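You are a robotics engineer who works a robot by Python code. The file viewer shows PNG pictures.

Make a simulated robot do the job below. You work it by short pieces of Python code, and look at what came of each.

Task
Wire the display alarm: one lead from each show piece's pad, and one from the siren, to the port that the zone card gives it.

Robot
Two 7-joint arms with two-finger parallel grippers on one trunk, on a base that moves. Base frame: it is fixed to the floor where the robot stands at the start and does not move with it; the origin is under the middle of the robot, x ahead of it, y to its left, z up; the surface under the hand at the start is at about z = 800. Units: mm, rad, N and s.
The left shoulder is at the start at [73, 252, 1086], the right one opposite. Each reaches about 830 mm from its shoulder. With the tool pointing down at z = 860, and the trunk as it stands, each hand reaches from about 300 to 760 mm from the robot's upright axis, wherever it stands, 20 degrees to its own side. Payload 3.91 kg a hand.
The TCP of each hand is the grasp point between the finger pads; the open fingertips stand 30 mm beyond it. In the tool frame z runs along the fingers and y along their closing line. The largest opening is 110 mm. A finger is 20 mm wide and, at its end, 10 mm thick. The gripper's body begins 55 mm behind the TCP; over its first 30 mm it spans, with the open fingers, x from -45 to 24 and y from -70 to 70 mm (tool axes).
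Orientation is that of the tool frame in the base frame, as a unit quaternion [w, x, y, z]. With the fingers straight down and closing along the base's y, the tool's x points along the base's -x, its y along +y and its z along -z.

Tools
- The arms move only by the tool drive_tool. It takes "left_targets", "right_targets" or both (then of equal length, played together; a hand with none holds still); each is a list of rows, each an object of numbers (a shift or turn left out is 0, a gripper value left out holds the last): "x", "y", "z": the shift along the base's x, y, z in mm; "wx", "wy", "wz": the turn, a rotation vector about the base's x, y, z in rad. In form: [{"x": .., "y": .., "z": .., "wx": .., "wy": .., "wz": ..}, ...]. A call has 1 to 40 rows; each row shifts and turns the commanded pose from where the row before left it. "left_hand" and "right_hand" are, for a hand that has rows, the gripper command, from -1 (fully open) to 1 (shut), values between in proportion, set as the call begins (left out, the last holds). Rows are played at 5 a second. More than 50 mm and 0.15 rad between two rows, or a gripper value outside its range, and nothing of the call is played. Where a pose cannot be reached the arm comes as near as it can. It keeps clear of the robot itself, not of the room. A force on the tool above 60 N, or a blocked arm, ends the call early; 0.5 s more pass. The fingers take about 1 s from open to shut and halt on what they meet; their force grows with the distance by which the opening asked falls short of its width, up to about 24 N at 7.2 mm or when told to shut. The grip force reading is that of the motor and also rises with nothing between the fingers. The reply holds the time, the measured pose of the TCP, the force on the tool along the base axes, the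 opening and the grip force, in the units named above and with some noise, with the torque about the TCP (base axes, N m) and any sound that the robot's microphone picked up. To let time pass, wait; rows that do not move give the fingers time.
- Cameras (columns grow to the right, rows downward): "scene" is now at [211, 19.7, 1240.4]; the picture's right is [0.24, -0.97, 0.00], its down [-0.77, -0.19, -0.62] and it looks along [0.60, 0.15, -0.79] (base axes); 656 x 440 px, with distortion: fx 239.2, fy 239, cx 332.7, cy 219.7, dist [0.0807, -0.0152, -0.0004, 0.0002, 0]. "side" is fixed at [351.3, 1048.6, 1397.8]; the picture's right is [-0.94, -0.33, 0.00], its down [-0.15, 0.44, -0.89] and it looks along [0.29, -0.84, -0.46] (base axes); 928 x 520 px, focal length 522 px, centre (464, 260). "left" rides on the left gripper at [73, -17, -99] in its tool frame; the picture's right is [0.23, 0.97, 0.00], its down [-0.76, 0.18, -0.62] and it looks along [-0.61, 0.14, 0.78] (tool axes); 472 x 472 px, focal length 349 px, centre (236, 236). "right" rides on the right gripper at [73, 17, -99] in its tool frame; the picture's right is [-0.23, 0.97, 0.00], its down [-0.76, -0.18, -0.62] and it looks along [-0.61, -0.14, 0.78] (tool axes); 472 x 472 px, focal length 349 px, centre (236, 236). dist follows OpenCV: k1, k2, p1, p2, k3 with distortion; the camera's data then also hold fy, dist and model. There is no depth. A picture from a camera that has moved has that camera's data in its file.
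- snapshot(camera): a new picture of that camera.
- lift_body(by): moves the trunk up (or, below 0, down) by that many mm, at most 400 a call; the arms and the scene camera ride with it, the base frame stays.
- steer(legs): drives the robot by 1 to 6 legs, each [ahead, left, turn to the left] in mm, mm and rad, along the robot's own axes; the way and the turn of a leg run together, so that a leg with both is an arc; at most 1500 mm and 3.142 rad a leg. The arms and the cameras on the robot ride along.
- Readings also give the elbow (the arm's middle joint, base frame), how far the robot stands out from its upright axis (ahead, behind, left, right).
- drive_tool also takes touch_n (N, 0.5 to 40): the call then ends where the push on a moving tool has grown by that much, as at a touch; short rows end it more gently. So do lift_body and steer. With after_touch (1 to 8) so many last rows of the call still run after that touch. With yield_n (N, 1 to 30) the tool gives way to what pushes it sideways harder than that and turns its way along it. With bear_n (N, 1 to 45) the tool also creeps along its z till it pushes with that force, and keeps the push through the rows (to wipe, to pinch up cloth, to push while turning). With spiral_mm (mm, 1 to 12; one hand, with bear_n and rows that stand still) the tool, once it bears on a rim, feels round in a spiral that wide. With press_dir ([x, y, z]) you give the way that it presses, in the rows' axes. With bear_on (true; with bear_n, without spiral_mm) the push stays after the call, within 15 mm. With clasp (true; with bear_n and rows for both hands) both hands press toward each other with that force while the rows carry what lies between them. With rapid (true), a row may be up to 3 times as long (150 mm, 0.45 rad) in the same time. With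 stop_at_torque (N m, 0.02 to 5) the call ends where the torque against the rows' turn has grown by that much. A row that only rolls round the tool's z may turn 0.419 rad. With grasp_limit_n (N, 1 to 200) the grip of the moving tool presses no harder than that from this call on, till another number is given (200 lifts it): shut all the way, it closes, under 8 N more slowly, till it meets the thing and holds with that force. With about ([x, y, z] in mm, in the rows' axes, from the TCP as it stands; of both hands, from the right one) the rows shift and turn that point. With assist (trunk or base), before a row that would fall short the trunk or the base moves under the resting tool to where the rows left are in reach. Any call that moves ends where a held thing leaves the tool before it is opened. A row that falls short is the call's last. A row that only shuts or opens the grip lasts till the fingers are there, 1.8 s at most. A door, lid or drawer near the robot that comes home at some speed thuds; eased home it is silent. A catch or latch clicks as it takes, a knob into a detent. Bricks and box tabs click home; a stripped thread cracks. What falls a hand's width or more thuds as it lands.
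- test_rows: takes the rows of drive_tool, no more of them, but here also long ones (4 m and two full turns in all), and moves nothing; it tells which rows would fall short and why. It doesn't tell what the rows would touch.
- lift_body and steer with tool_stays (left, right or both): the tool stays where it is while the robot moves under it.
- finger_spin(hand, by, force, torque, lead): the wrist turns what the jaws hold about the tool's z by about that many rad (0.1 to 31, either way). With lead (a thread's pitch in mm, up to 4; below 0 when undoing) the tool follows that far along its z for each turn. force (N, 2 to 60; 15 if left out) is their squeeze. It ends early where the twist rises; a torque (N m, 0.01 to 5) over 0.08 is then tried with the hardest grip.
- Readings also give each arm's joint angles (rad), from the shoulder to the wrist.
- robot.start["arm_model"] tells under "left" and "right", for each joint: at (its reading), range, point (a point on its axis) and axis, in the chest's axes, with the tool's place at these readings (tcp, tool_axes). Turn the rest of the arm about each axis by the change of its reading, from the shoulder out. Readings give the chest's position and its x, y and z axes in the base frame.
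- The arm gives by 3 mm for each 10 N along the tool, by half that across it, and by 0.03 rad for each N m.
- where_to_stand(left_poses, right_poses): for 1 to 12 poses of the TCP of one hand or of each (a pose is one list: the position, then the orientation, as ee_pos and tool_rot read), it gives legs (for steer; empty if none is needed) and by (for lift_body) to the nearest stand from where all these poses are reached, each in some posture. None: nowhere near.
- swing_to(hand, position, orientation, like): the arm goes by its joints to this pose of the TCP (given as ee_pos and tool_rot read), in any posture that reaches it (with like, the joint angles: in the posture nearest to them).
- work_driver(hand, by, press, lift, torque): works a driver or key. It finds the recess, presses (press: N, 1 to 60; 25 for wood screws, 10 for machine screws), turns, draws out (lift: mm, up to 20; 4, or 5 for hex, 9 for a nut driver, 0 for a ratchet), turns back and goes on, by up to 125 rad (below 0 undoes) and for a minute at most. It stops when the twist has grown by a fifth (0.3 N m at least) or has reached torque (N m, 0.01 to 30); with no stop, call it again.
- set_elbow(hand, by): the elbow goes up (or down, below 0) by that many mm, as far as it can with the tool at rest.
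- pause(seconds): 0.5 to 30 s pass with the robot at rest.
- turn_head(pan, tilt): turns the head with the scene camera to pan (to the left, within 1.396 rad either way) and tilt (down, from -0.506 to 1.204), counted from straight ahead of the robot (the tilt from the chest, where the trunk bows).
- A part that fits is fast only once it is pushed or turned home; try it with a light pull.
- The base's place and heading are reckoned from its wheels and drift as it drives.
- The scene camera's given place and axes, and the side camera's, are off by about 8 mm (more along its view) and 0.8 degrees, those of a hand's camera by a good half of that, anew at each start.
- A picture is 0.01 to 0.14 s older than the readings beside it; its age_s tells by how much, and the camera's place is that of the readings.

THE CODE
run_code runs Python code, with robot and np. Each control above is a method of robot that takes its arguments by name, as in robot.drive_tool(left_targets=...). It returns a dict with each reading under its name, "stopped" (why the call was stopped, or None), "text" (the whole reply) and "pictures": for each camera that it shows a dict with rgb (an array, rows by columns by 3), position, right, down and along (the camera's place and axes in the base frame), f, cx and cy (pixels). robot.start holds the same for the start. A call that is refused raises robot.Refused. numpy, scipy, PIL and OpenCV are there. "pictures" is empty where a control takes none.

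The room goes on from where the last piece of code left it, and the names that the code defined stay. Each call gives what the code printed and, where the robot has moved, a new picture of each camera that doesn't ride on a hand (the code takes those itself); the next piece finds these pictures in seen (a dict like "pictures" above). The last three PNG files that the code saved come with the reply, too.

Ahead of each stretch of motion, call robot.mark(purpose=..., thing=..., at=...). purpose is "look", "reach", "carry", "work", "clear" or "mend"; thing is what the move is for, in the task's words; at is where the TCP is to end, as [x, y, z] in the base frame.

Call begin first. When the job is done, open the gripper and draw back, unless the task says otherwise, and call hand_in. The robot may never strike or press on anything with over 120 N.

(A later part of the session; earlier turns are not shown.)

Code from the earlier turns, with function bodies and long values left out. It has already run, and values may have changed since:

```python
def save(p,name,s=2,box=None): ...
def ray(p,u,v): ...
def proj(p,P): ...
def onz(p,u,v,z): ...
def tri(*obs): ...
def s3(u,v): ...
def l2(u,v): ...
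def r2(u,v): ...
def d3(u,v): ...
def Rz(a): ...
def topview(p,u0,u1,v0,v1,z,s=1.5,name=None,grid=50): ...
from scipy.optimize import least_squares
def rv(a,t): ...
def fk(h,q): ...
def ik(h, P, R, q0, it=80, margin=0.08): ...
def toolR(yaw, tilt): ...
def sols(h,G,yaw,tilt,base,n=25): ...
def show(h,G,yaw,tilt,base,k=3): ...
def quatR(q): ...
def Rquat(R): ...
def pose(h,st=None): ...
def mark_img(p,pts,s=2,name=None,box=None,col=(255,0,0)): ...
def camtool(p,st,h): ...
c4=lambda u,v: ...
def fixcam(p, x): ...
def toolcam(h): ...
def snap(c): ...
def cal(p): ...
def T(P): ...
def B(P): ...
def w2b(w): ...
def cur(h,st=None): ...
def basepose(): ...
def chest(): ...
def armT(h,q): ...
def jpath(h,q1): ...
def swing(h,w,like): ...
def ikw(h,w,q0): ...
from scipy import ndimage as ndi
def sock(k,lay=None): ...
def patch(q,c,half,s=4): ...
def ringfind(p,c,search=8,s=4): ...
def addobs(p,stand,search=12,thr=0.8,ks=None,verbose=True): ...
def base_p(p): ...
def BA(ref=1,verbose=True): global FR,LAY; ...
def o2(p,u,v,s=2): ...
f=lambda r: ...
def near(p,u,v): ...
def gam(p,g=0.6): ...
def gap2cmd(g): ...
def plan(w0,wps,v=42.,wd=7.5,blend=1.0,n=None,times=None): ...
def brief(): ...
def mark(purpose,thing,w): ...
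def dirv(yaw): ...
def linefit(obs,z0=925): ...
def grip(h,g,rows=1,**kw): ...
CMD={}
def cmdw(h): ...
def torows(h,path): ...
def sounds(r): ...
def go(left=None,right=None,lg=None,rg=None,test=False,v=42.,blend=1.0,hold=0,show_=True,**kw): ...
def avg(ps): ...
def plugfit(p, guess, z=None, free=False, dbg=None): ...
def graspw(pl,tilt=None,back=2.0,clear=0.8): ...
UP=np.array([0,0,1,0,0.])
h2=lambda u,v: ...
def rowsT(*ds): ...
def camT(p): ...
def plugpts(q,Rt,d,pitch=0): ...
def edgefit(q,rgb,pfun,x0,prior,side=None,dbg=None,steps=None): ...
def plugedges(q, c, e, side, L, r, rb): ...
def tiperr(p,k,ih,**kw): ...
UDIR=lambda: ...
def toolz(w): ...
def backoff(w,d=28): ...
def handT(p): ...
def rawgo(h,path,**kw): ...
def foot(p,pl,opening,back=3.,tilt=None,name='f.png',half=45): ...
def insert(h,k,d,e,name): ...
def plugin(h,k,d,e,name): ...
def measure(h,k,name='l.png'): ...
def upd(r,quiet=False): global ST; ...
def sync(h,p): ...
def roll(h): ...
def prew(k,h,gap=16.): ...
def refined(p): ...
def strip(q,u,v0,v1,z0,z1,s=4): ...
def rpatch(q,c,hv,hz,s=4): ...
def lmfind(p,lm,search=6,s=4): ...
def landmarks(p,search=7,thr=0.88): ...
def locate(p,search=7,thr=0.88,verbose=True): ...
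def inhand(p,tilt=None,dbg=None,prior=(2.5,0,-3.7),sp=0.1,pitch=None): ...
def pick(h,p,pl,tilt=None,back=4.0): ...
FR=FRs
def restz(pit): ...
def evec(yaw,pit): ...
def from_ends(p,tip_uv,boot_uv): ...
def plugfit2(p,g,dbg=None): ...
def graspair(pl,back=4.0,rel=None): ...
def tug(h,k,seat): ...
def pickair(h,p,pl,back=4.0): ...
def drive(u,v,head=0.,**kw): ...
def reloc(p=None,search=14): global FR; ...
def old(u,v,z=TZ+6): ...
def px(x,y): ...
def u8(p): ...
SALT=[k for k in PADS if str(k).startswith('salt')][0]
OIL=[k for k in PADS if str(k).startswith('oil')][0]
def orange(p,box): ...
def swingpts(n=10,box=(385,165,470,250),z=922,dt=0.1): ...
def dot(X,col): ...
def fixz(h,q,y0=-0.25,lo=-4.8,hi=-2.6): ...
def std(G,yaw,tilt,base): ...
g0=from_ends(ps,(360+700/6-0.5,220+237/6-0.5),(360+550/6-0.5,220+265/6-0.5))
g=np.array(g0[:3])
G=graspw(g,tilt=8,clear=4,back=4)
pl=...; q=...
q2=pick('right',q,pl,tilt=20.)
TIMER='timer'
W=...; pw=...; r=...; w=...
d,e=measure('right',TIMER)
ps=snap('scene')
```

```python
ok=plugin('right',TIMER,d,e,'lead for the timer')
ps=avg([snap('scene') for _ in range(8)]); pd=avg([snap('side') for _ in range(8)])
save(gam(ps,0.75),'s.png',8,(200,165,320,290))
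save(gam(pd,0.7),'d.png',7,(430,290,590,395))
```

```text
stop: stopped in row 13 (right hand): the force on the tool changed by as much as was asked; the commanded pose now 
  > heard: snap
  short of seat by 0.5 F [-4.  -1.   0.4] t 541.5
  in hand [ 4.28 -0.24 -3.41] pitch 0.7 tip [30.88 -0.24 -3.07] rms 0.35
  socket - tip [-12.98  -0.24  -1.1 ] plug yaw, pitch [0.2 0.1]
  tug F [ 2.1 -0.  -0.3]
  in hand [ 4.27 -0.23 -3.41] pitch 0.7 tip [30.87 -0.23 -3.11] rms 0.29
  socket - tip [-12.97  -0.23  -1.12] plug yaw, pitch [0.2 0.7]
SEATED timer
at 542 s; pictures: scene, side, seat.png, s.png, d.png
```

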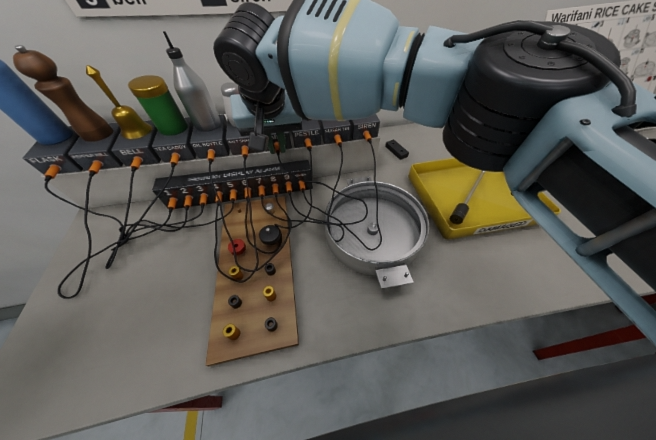

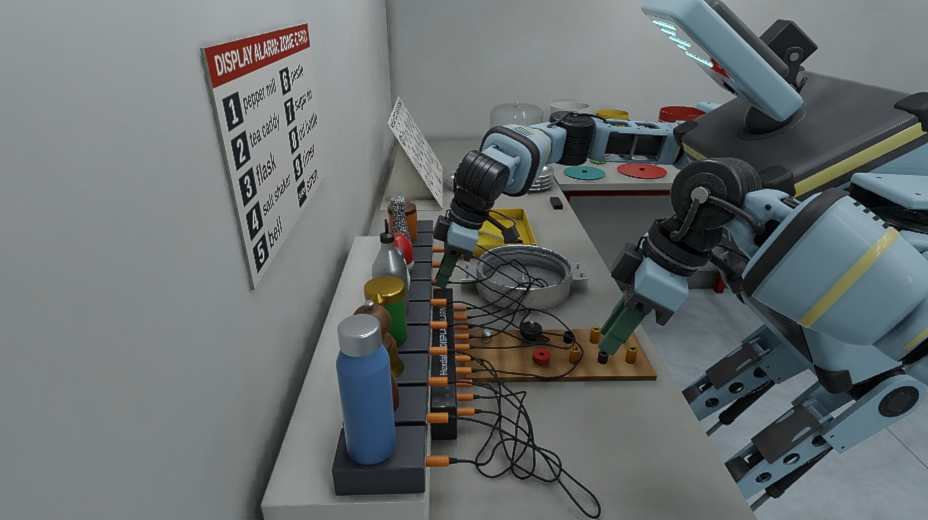

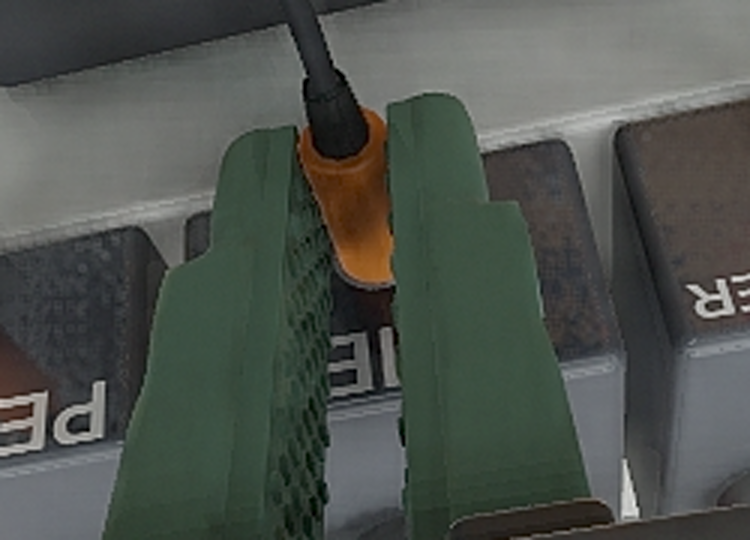

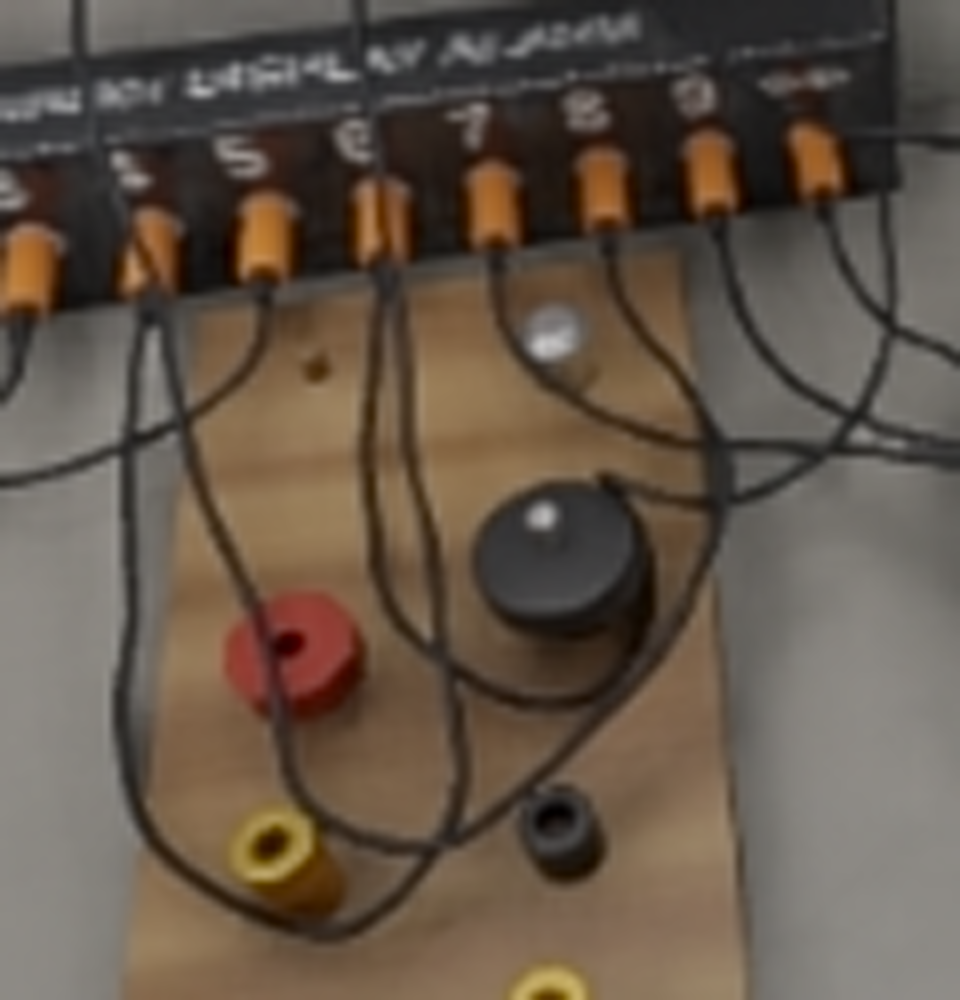

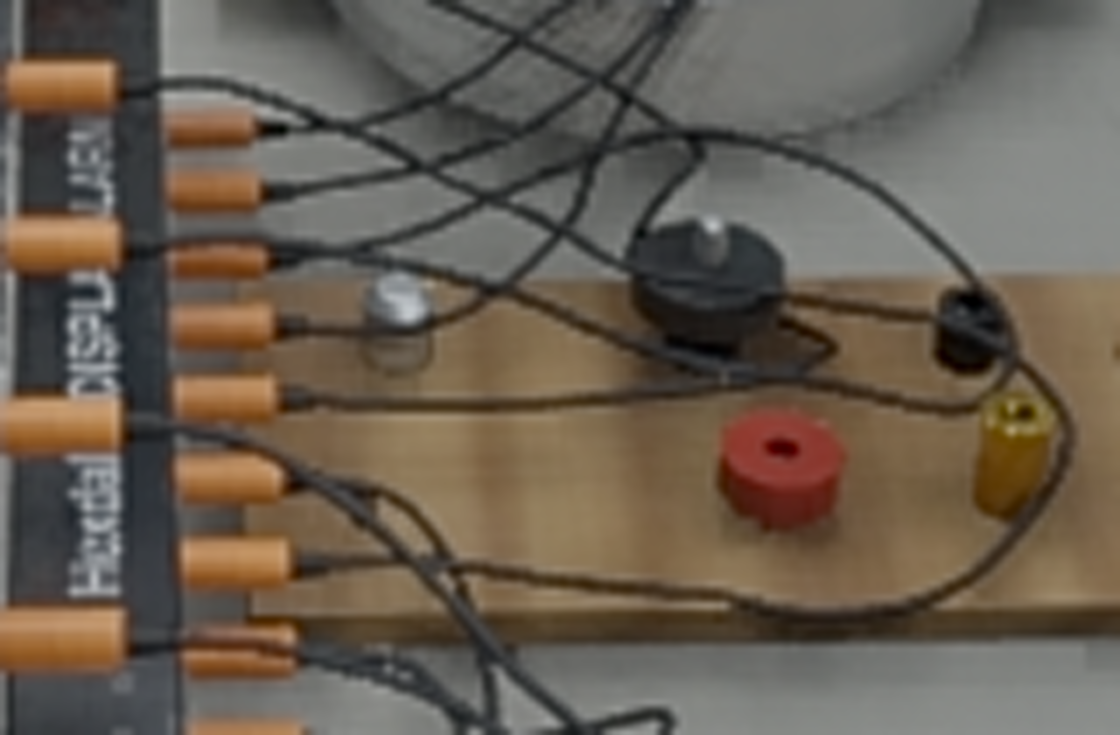

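```python
cs,cd0=cal(ps),cal(pd)
sp=lambda x,y:(200+x/8-0.5,165+y/8-0.5); dp_=lambda x,y:(430+x/7-0.5,290+y/7-0.5)
ctl=[(10,(255,128)),(9,(260,190)),(8,(265,258)),(7,(272,325)),(6,(277,398)),(4,(292,565)),(SALT,(115,85)),(OIL,(120,243)),('tea caddy',(123,425)),('bell',(127,640))]
Pw=B(np.array([sock(k)+[-25,0,0] for k,_ in ctl])); uv=np.array([dp_(*p) for _,p in ctl])
s=least_squares(lambda x:np.r_[((proj(fixcam(cd0,x),Pw)-uv)/0.3).ravel(),x[:3]/10,x[3:]/0.02],np.zeros(6),x_scale=[1,1,1,.005,.005,.005]); cd=fixcam(cd0,s.x); print(s.x,np.sqrt(np.mean(s.fun[:-6]**2))*0.3)
print('scene check',[np.round(proj(cs,B(sock(k)+[-25,0,0]))-np.array(sp(*p)),1) for k,p in ((5,(266,272)),(7,(496,240)),(9,(715,208)))], 'peg',T(onz(cs,*sp(315,362),818)))
def curve(a,b):
    a=np.array([sp(*p) for p in a]); b=np.array([dp_(*p) for p in b]); t=np.linspace(0,len(b)-1,300); bb=np.c_[np.interp(t,range(len(b)),b[:,0]),np.interp(t,range(len(b)),b[:,1])]
    out=[]
    for p in a:
        r=[tri((cs,*p),(cd,*x)) for x in bb]; X,e=min(r,key=lambda z:np.linalg.norm(proj(cd,z[0])-bb[[id(y) for y in r].index(id(z))])); out.append(np.r_[T(X),e[0]])
    return np.array(out)
CUR={}
for nm,a,b in (('oil',[(78,0),(88,130),(130,220),(162,320),(180,410),(215,520),(255,600),(280,720)],[(140,248),(230,240),(370,257),(480,285),(600,335),(700,368),(830,385),(950,408)]),
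  ('p6',[(383,290),(372,400),(370,500),(380,590),(420,645)],[(300,400),(450,405),(600,397),(720,385),(800,368)]),
  ('p5',[(265,300),(255,355),(215,400),(150,435)],[(300,480),(385,495),(430,540),(465,590),(490,660)]),
  ('salt',[(360,0),(375,130),(395,280),(408,430),(430,560),(445,660)],[(130,90),(220,82),(330,120),(420,165),(520,210),(620,262),(770,295),(930,318)])):
    CUR[nm]=curve(a,b); print(nm); print(CUR[nm])
```

```text
[-5.9 -5.2 10.1  0.   0.   0. ] 0.13937335321677877
scene check [array([0.2, 0.1]), array([0.2, 0. ]), array([0.4, 0. ])] peg [638.2 116.9 818. ]
oil
[[682.9 144.8 916.    0. ]
 [642.  142.  908.8   0. ]
 [621.1 135.2 897.2   0.1]
 [598.6 131.3 884.1   0.1]
 [578.8 129.7 873.3   0.1]
 [553.  124.7 860.8   0.1]
 [533.8 117.5 852.2   0.1]
 [505.5 113.6 842.7   0.2]]
p6
[[648.7  94.3 832.    0. ]
 [608.5  97.  832.1   0.1]
 [572.9  96.8 833.7   0. ]
 [543.1  93.7 834.9   0. ]
 [526.7  84.9 831.7   0. ]]
p5
[[652.4 126.6 831.1   0. ]
 [635.3 129.8 827.7   0. ]
 [625.4 141.5 822.7   0. ]
 [618.6 158.9 820.    0. ]]
salt
[[671.4  76.3 914.9   0.1]
 [638.8  77.1 899.8   0.1]
 [604.4  77.7 880.4   0.1]
 [570.6  79.8 861.8   0.1]
 [537.9  77.5 850.8   0. ]
 [512.9  75.8 844.3   0.2]]
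at 542 s; pictures: none, as the robot has not moved
```

```python
ax=dirv(-48)[:2]; bot=np.array([506.,-350]); Gr=np.r_[bot+128*ax,813,-48,-22.7]; print(Gr)
w=cmdw('right')
W=[backoff(w,45),[655,-30,1005,-6,20],[600,-270,990,-33,-4],Gr+[0,10,110,2,4],Gr+45*UP]
r=go(right=W+[Gr],test=True)
if 'every row' in r['text']:
    mark('clear','lead for the timer',W[0]); grip('right',20)
    mark('reach','steamer rod',Gr)
    go(right=W,rg=24,blend=1.0)
    q=avg([snap('right') for _ in range(3)]); save(gam(q,0.8),'r.png',2)
    ps=avg([snap('scene') for _ in range(4)]); save(gam(ps,0.8),'s.png',2)
```

```text
[ 591.6 -445.1  813.   -48.   -22.7]
18 rows: every row is in reach
  right open 19.9 grip 0.1 F [ 0.8 -0.4 -0.3] t 542.7
  left [ 498.6  333.1 1018.   -19.3   22. ] open 22.5 F [0.7 0.1 0.6] q [ 2.15  1.29 -1.2   2.13  1.62 -1.59  0.51] elb [ 221.  560. 1105.]
  right [ 595.8 -445.3  858.1  -48.2  -22.6] open 23.9 F [ 0.2  0.  -0.3] q [ 2.05  0.88 -1.58  0.92  1.89 -1.75  0.9 ] elb [ 344. -489. 1075.]
at 546 s; pictures: scene, side, r.png, s.png
```

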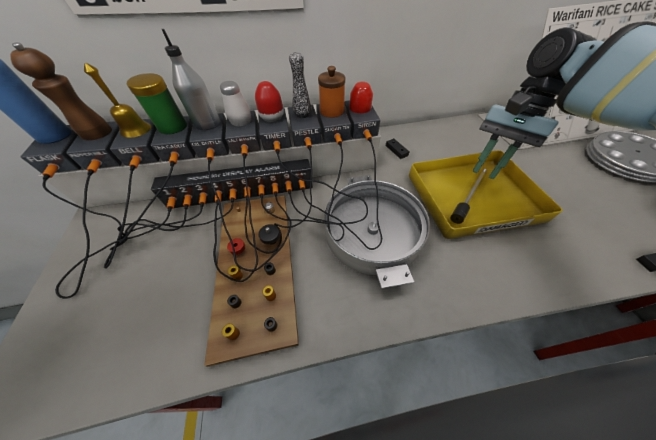

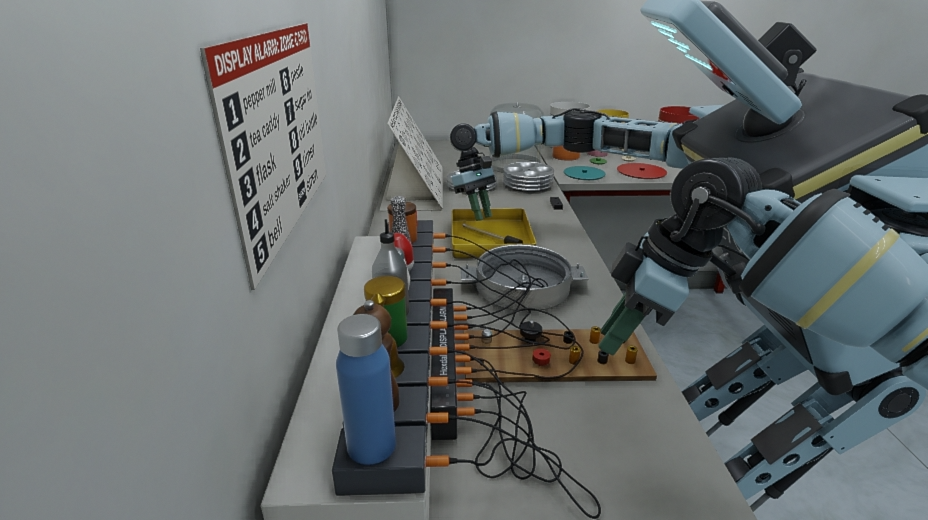

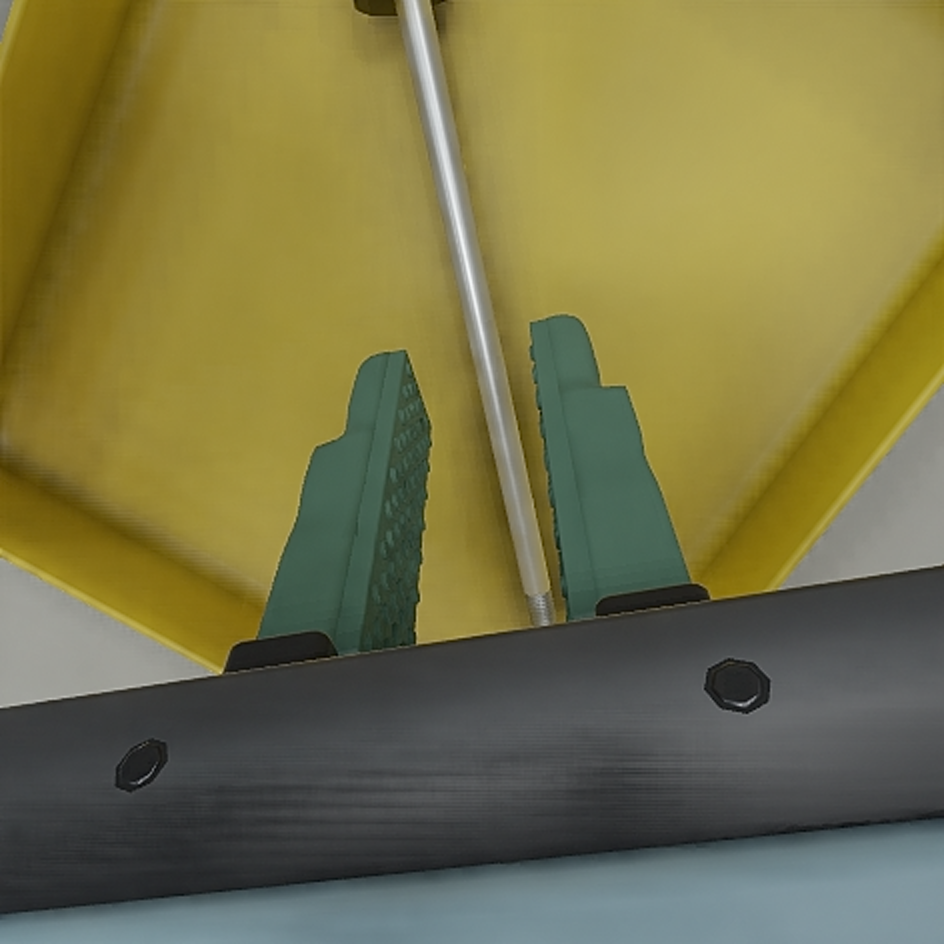

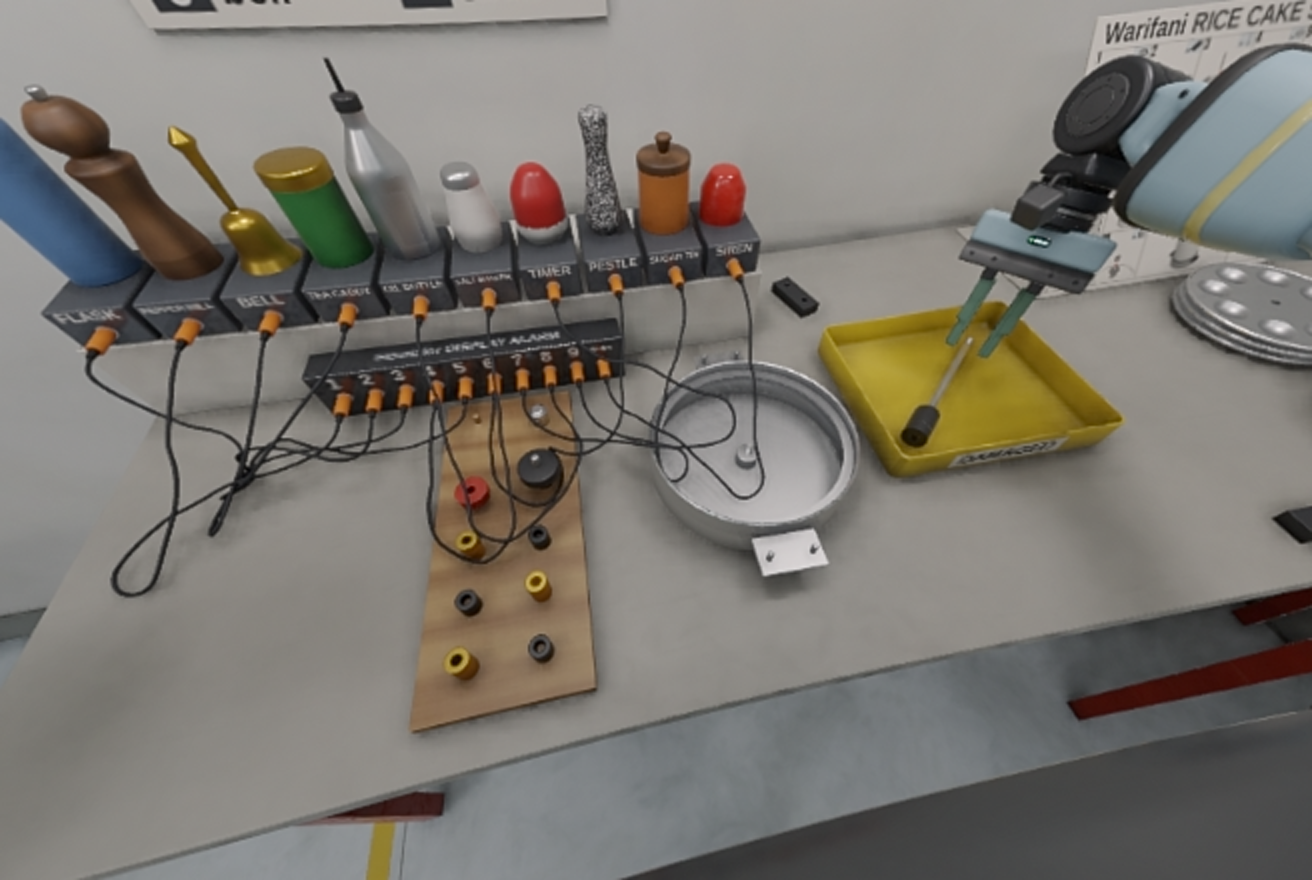

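```python
im=q['rgb'].astype(float); sat=im[...,2]/(im[...,0]+1); cq=cal(q); pts=[]
for y in range(15,290,6):
    xc=209+(y-0)*(268-209)/295; x0=int(xc-18); row=np.clip((sat[y,x0:x0+36]-0.5)/0.25,0,1); xs=np.arange(x0,x0+36)
    lab,n=ndi.label(row>0.5); i=lab[18]
    if i:
        ii=np.nonzero(lab==i)[0]; a,b_=max(ii[0]-2,0),min(ii[-1]+3,36); pts.append((y,(row[a:b_]*xs[a:b_]).sum()/row[a:b_].sum(),row[a:b_].sum()))
pts=np.array(pts); good=pts[(pts[:,2]>12)&(pts[:,2]<20)]; c=np.polyfit(good[:,0],good[:,1],1); print(len(good),np.std(good[:,1]-np.polyval(c,good[:,0])),good[[0,-1]])
FL=802.6
A_=T(onz(cq,np.polyval(c,10),10,FL+11.3)); B_=T(onz(cq,np.polyval(c,298),298,FL+4.6)); print(A_,B_,np.linalg.norm(B_-A_))
yaw=np.degrees(np.arctan2(*(B_-A_)[1::-1])); print('yaw',yaw)
print('foot lower edge',T(onz(cq,193,7.3,FL+0.5)))
cs=cal(ps); print('scene top',T(onz(cs,970/2-0.25,339/2-0.25,FL+4)),'bottom centre',T(onz(cs,914/2-0.25,438/2-0.25,FL+13.6)))
print('hand',handT(q),cmdw('right'))
```

```text
35 0.21884406766062428 [[ 15.  208.5  14.4]
 [225.  253.3  12.4]]
[ 540.7 -387.5  813.9] [ 641.3 -500.4  807.2] 151.40038161113517
yaw -48.30744938299526
foot lower edge [ 530.8 -387.8  803.1]
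scene top [ 651.6 -509.2  806.6] bottom centre [ 511.5 -352.2  816.2]
hand [ 595.1 -446.8  858.2  -48.2  -22.6] [ 591.6 -445.1  858.   -48.   -22.7]
at 546 s; pictures: none, as the robot has not moved
```

```python
ax=dirv(yaw)[:2]; Gt=np.r_[A_[:2]+77*ax,812.0,yaw,-22.75]; off=cmdw('right')-handT(q); off[2:]=0; G=Gt+off; print(Gt,G)
mark('reach','steamer rod',Gt)
go(right=[G+24*UP,G+8*UP],v=22,blend=0.5,show_=False)
r=rawgo('right',[G+z*UP for z in(5,2.5,0.5,-1.2,-2.8,-4.3)],touch_n=3.5); c=cur('right'); print('touch',c,r.get('stopped'))
if r.get('stopped') and abs(c[2]-812)<3:
    grip('right',0); q=snap('right'); ht=handT(q); print(ht); CMD['right']=np.r_[G[:2],ht[2],G[3:]]; save(gam(q,0.8),'r.png',2); brief()
    w=cmdw('right'); SPOT=np.array([615,115.5]); 
    Pl=np.r_[SPOT-2*dirv(25)[:2],810+128,25,70]
    W=[w+[0,0,70,0,0],[585,-380,985,-38,-5],[560,-200,1075,-15,28],[575,-10,1095,12,58],Pl+[-4,-8,135,0,-1],Pl+[0,0,112,0,0]]
    r=go(right=W+[Pl],v=38,blend=1.3,test=True)
```

```text
[ 591.9 -445.   812.   -48.3  -22.8] [ 588.5 -443.3  812.   -48.3  -22.8]
  stop: stopped in row 5 (right hand): the force on the tool changed by as much as was asked; the commanded pose now l
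touch [ 591.4 -445.5  813.1  -48.2  -22.6] stopped in row 5 (right hand): the force on the tool changed by as much as was asked; the commanded pose now lies on the row's line, as far along as the tool got
  right open 7.4 grip 24.0 F [ 0.9  1.2 -0.5] t 549.5
[ 590.7 -444.5  813.8  -48.2  -22.6]
  left [ 498.8  333.4 1018.   -19.3   22. ] open 22.5 F [-0.5 -0.1 -0.4] q [ 2.15  1.29 -1.2   2.13  1.62 -1.59  0.51] elb [ 221.  560. 1105.]
  right [ 591.3 -445.4  813.1  -48.2  -22.6] open 7.4 F [ 0.9  1.2 -0.5] q [ 1.96  0.87 -1.57  0.92  1.87 -1.68  0.89] elb [ 343. -491. 1054.]
26 rows: every row is in reach
at 550 s; pictures: scene, side, r.png
```

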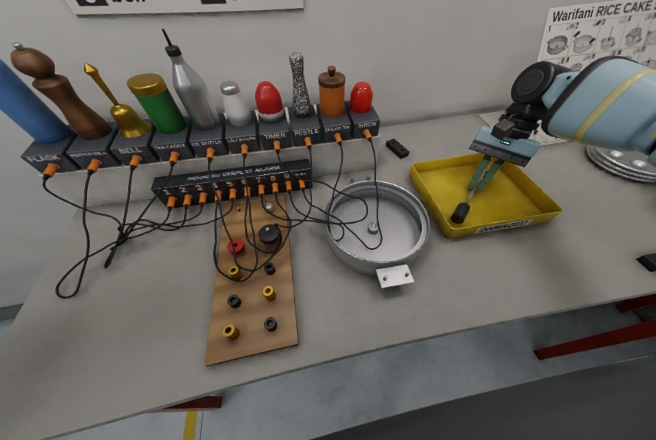

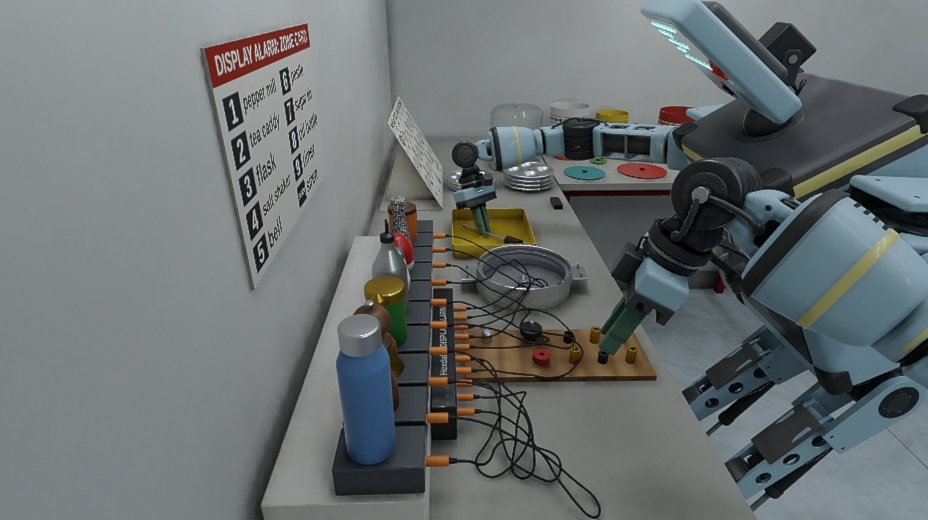

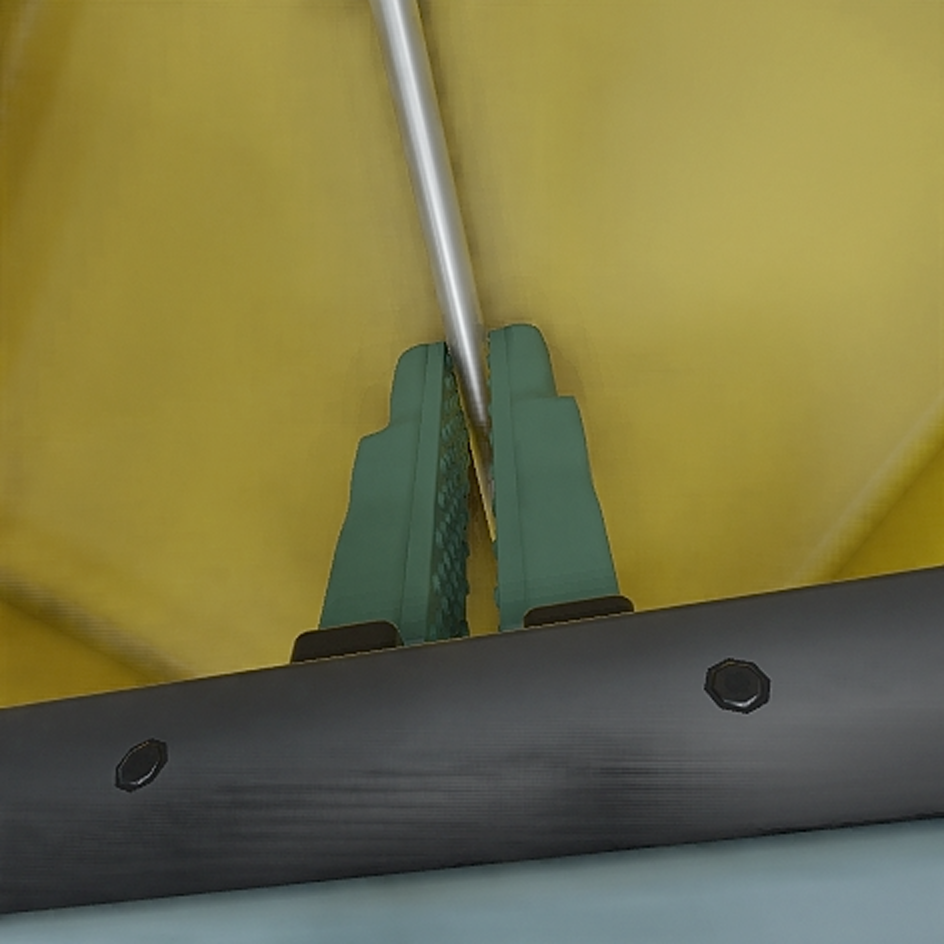

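```python
qrod0=q
mark('carry','steamer rod',Pl)
go(right=W,v=32,blend=1.3,hold=2)
q=avg([snap('right') for _ in range(3)]); save(gam(q,0.8),'r.png',2)
ps=avg([snap('scene') for _ in range(6)]); save(gam(ps,0.8),'s.png',4,(130,20,360,290))
pd=avg([snap('side') for _ in range(6)]); save(gam(pd,0.8),'d.png',4,(410,150,640,400))
```

```text
left [ 498.9  333.3 1017.9  -19.3   22. ] open 22.5 F [ 0.7  0.1 -0.8] q [ 2.15  1.3  -1.2   2.14  1.62 -1.58  0.51] elb [ 218.  561. 1107.]
  right [ 615.5  114.4 1049.5   25.2   70.1] open 7.3 F [ 0.8  0.  -0.3] q [ 2.28  0.16 -1.65  1.84  0.49 -1.22  1.55] elb [ 435. -276. 1148.]
at 555 s; pictures: scene, side, r.png, s.png, d.png
```

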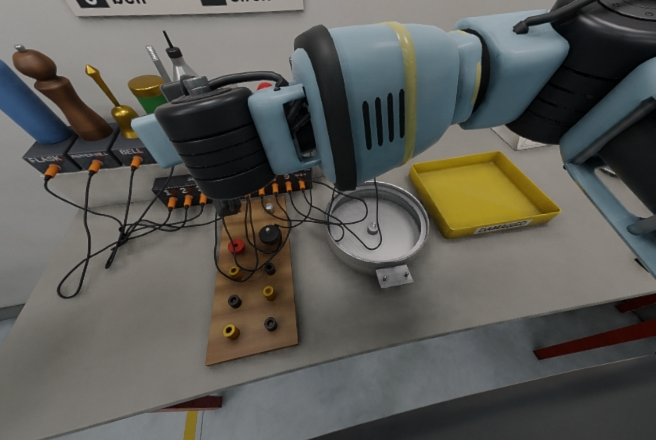

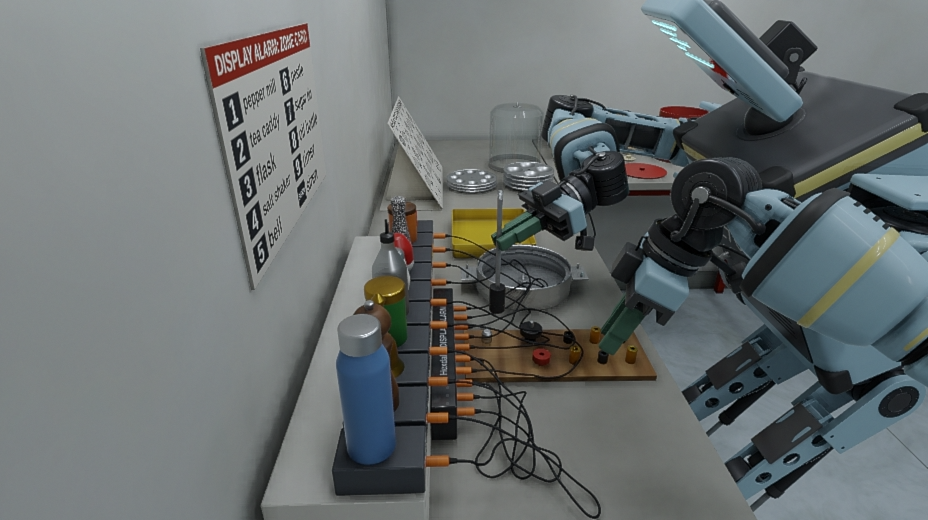

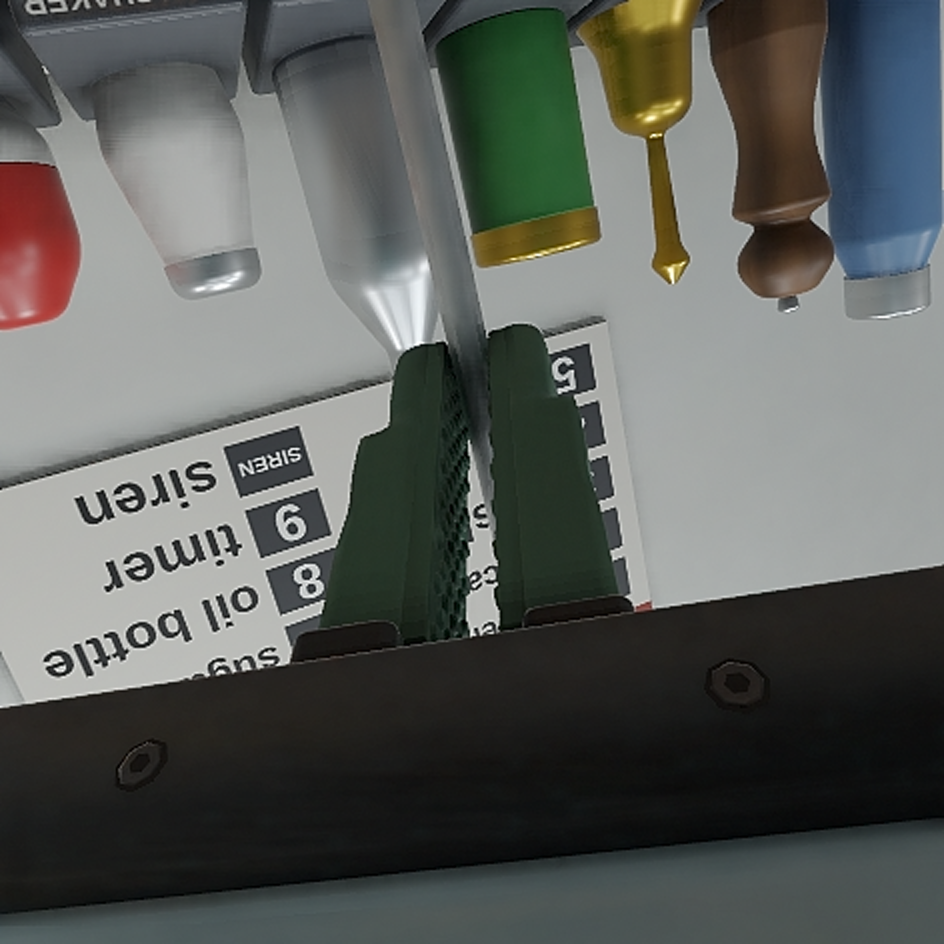

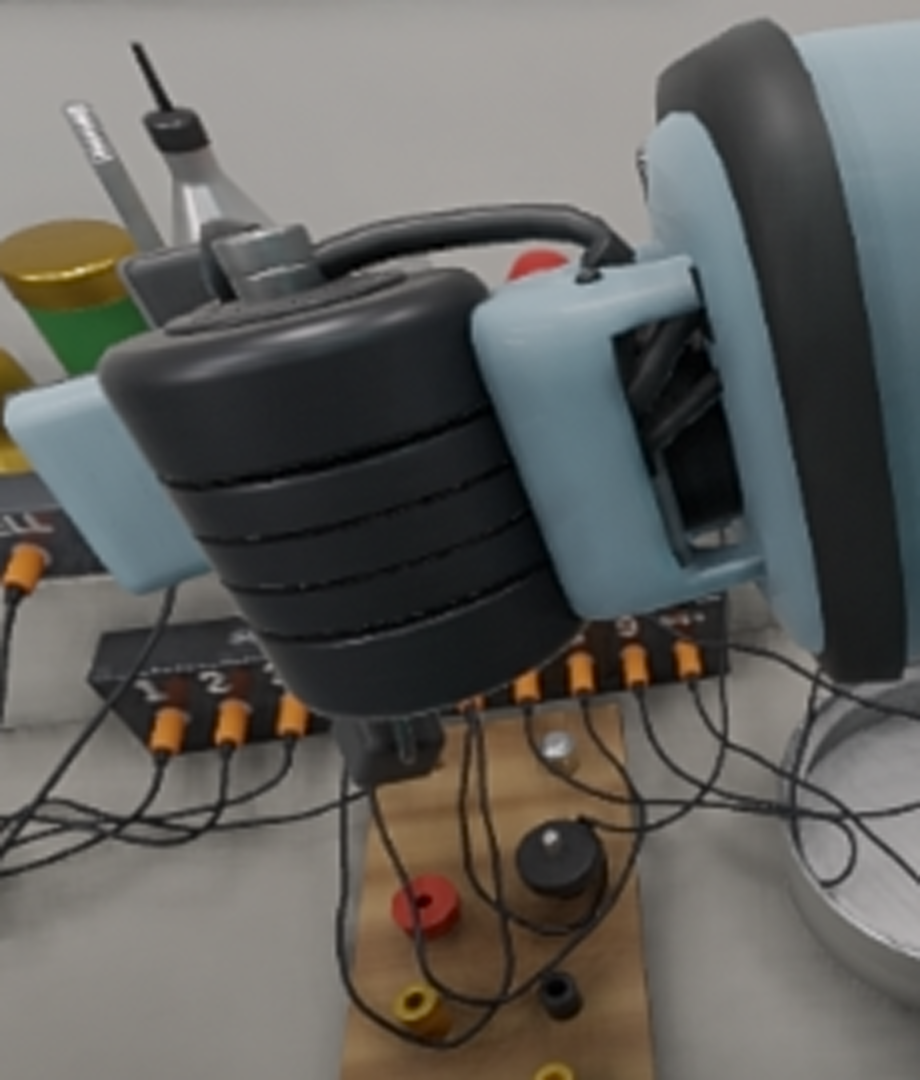

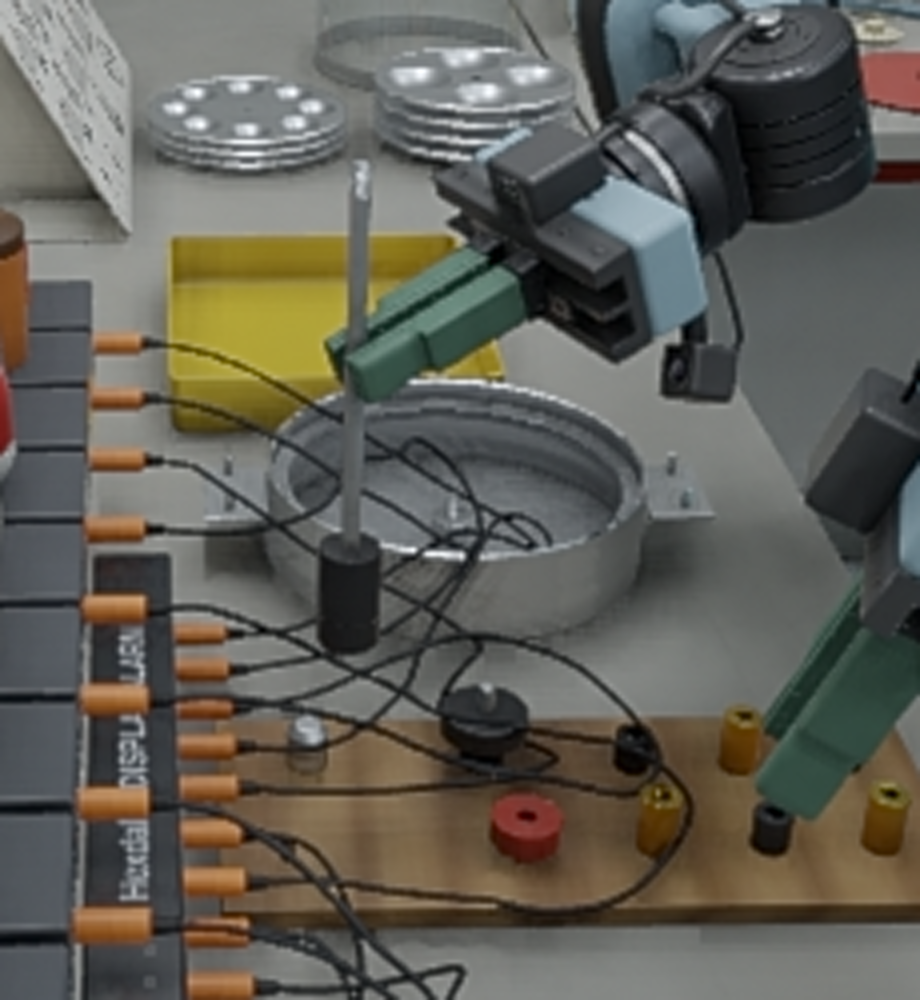

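```python
def onv(c,px_,v):
    o,dv=ray(c,*px_); o=T(o); dv=dv@Rz(FR[2]); return o+dv*(v-o[1])/dv[1]
im=pd['rgb'].astype(float).mean(2)
# foot centre columns
for y in (290,295,300,305):
    row=im[y,486:510]; m=np.clip((np.percentile(row,85)-row)/(np.percentile(row,85)-row.min()),0,1)>0.75; xs=np.nonzero(m)[0]+486; print(y,xs.min(),xs.max(),onv(cd,((xs.min()+xs.max())/2,y),115.5))
dq=lambda x,y:(410+x/4-0.5,150+y/4-0.5)
for nm,p in (('top',(361.5,165)),('mid',(358,300)),('low',(352.5,480)),('foot top',(350.5,547)),('foot bottom',(349,638))): print(nm,onv(cd,dq(*p),115.5))
cs=cal(ps); X,e=tri((cs,130+75/4-0.5,20+106/4-0.5),(cd,*dq(361.5,165))); print('top tri',T(X),e)
ql=avg([snap('left') for _ in range(4)]); save(gam(ql,0.7),'ql.png',2)
print(handT(q), cmdw('right'))
```

```text
290 490 504 [618.  115.5 961.4]
295 490 504 [617.7 115.5 951.8]
300 490 503 [618.2 115.5 942.2]
305 490 501 [619.6 115.5 932.5]
top [ 619.1  115.5 1132.3]
mid [ 618.6  115.5 1077.8]
low [618.2 115.5 999.5]
foot top [618.  115.5 968.5]
foot bottom [617.3 115.5 924.6]
top tri [ 619.   115.7 1132. ] [0.3, 0.3]
[ 613.6  115.2 1049.    25.1   70.2] [ 613.2  114.7 1050.    25.    70. ]
at 555 s; pictures: ql.png
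```

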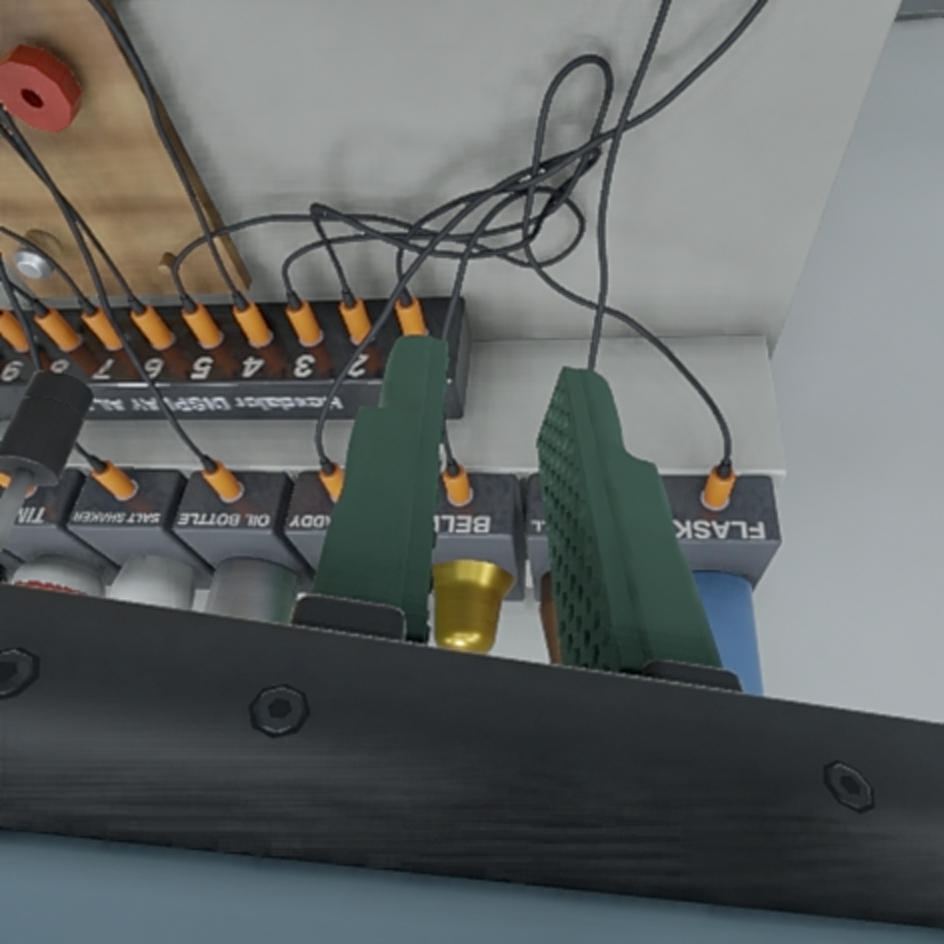

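```python
w=cmdw('right'); Pd=w+[-2.5,-0.3,0,0,0.4]; Pd[2]=938
mark('carry','steamer rod',Pd)
go(right=[Pd+80*UP,Pd+12*UP],v=16,blend=0.8,show_=False)
r=rawgo('right',[Pd+z*UP for z in(8,5,2.5,0.5,-1.2,-2.8,-4.3,-5.8,-7.3)],touch_n=2.5); c=cur('right'); print('touch',c,r.get('stopped')); brief()
q=snap('right'); print(handT(q)); save(gam(q,0.8),'r.png',2)
pd=avg([snap('side') for _ in range(6)]); save(gam(pd,0.8),'d.png',6,(430,230,590,395))
ql=avg([snap('left') for _ in range(4)]); save(gam(ql,0.7),'ql.png',4,(0,30,220,280))
```

```text
stop: stopped in row 7 (right hand): the force on the tool changed by as much as was asked; the commanded pose now l
touch [613.8 113.6 938.3  25.2  70.3] stopped in row 7 (right hand): the force on the tool changed by as much as was asked; the commanded pose now lies on the row's line, as far along as the tool got
  left [ 498.8  333.4 1017.9  -19.3   22. ] open 22.5 F [-0.6  1.2  0.2] q [ 2.16  1.29 -1.19  2.13  1.62 -1.59  0.51] elb [ 222.  562. 1104.]
  right [613.8 113.6 938.3  25.2  70.3] open 7.3 F [-1.4 -0.   0.4] q [ 2.1   0.14 -1.8   1.83  0.22 -1.21  1.68] elb [ 441. -272. 1079.]
[613.3 114.6 938.1  25.1  70.3]
at 559 s; pictures: scene, side, r.png, d.png, ql.png
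```

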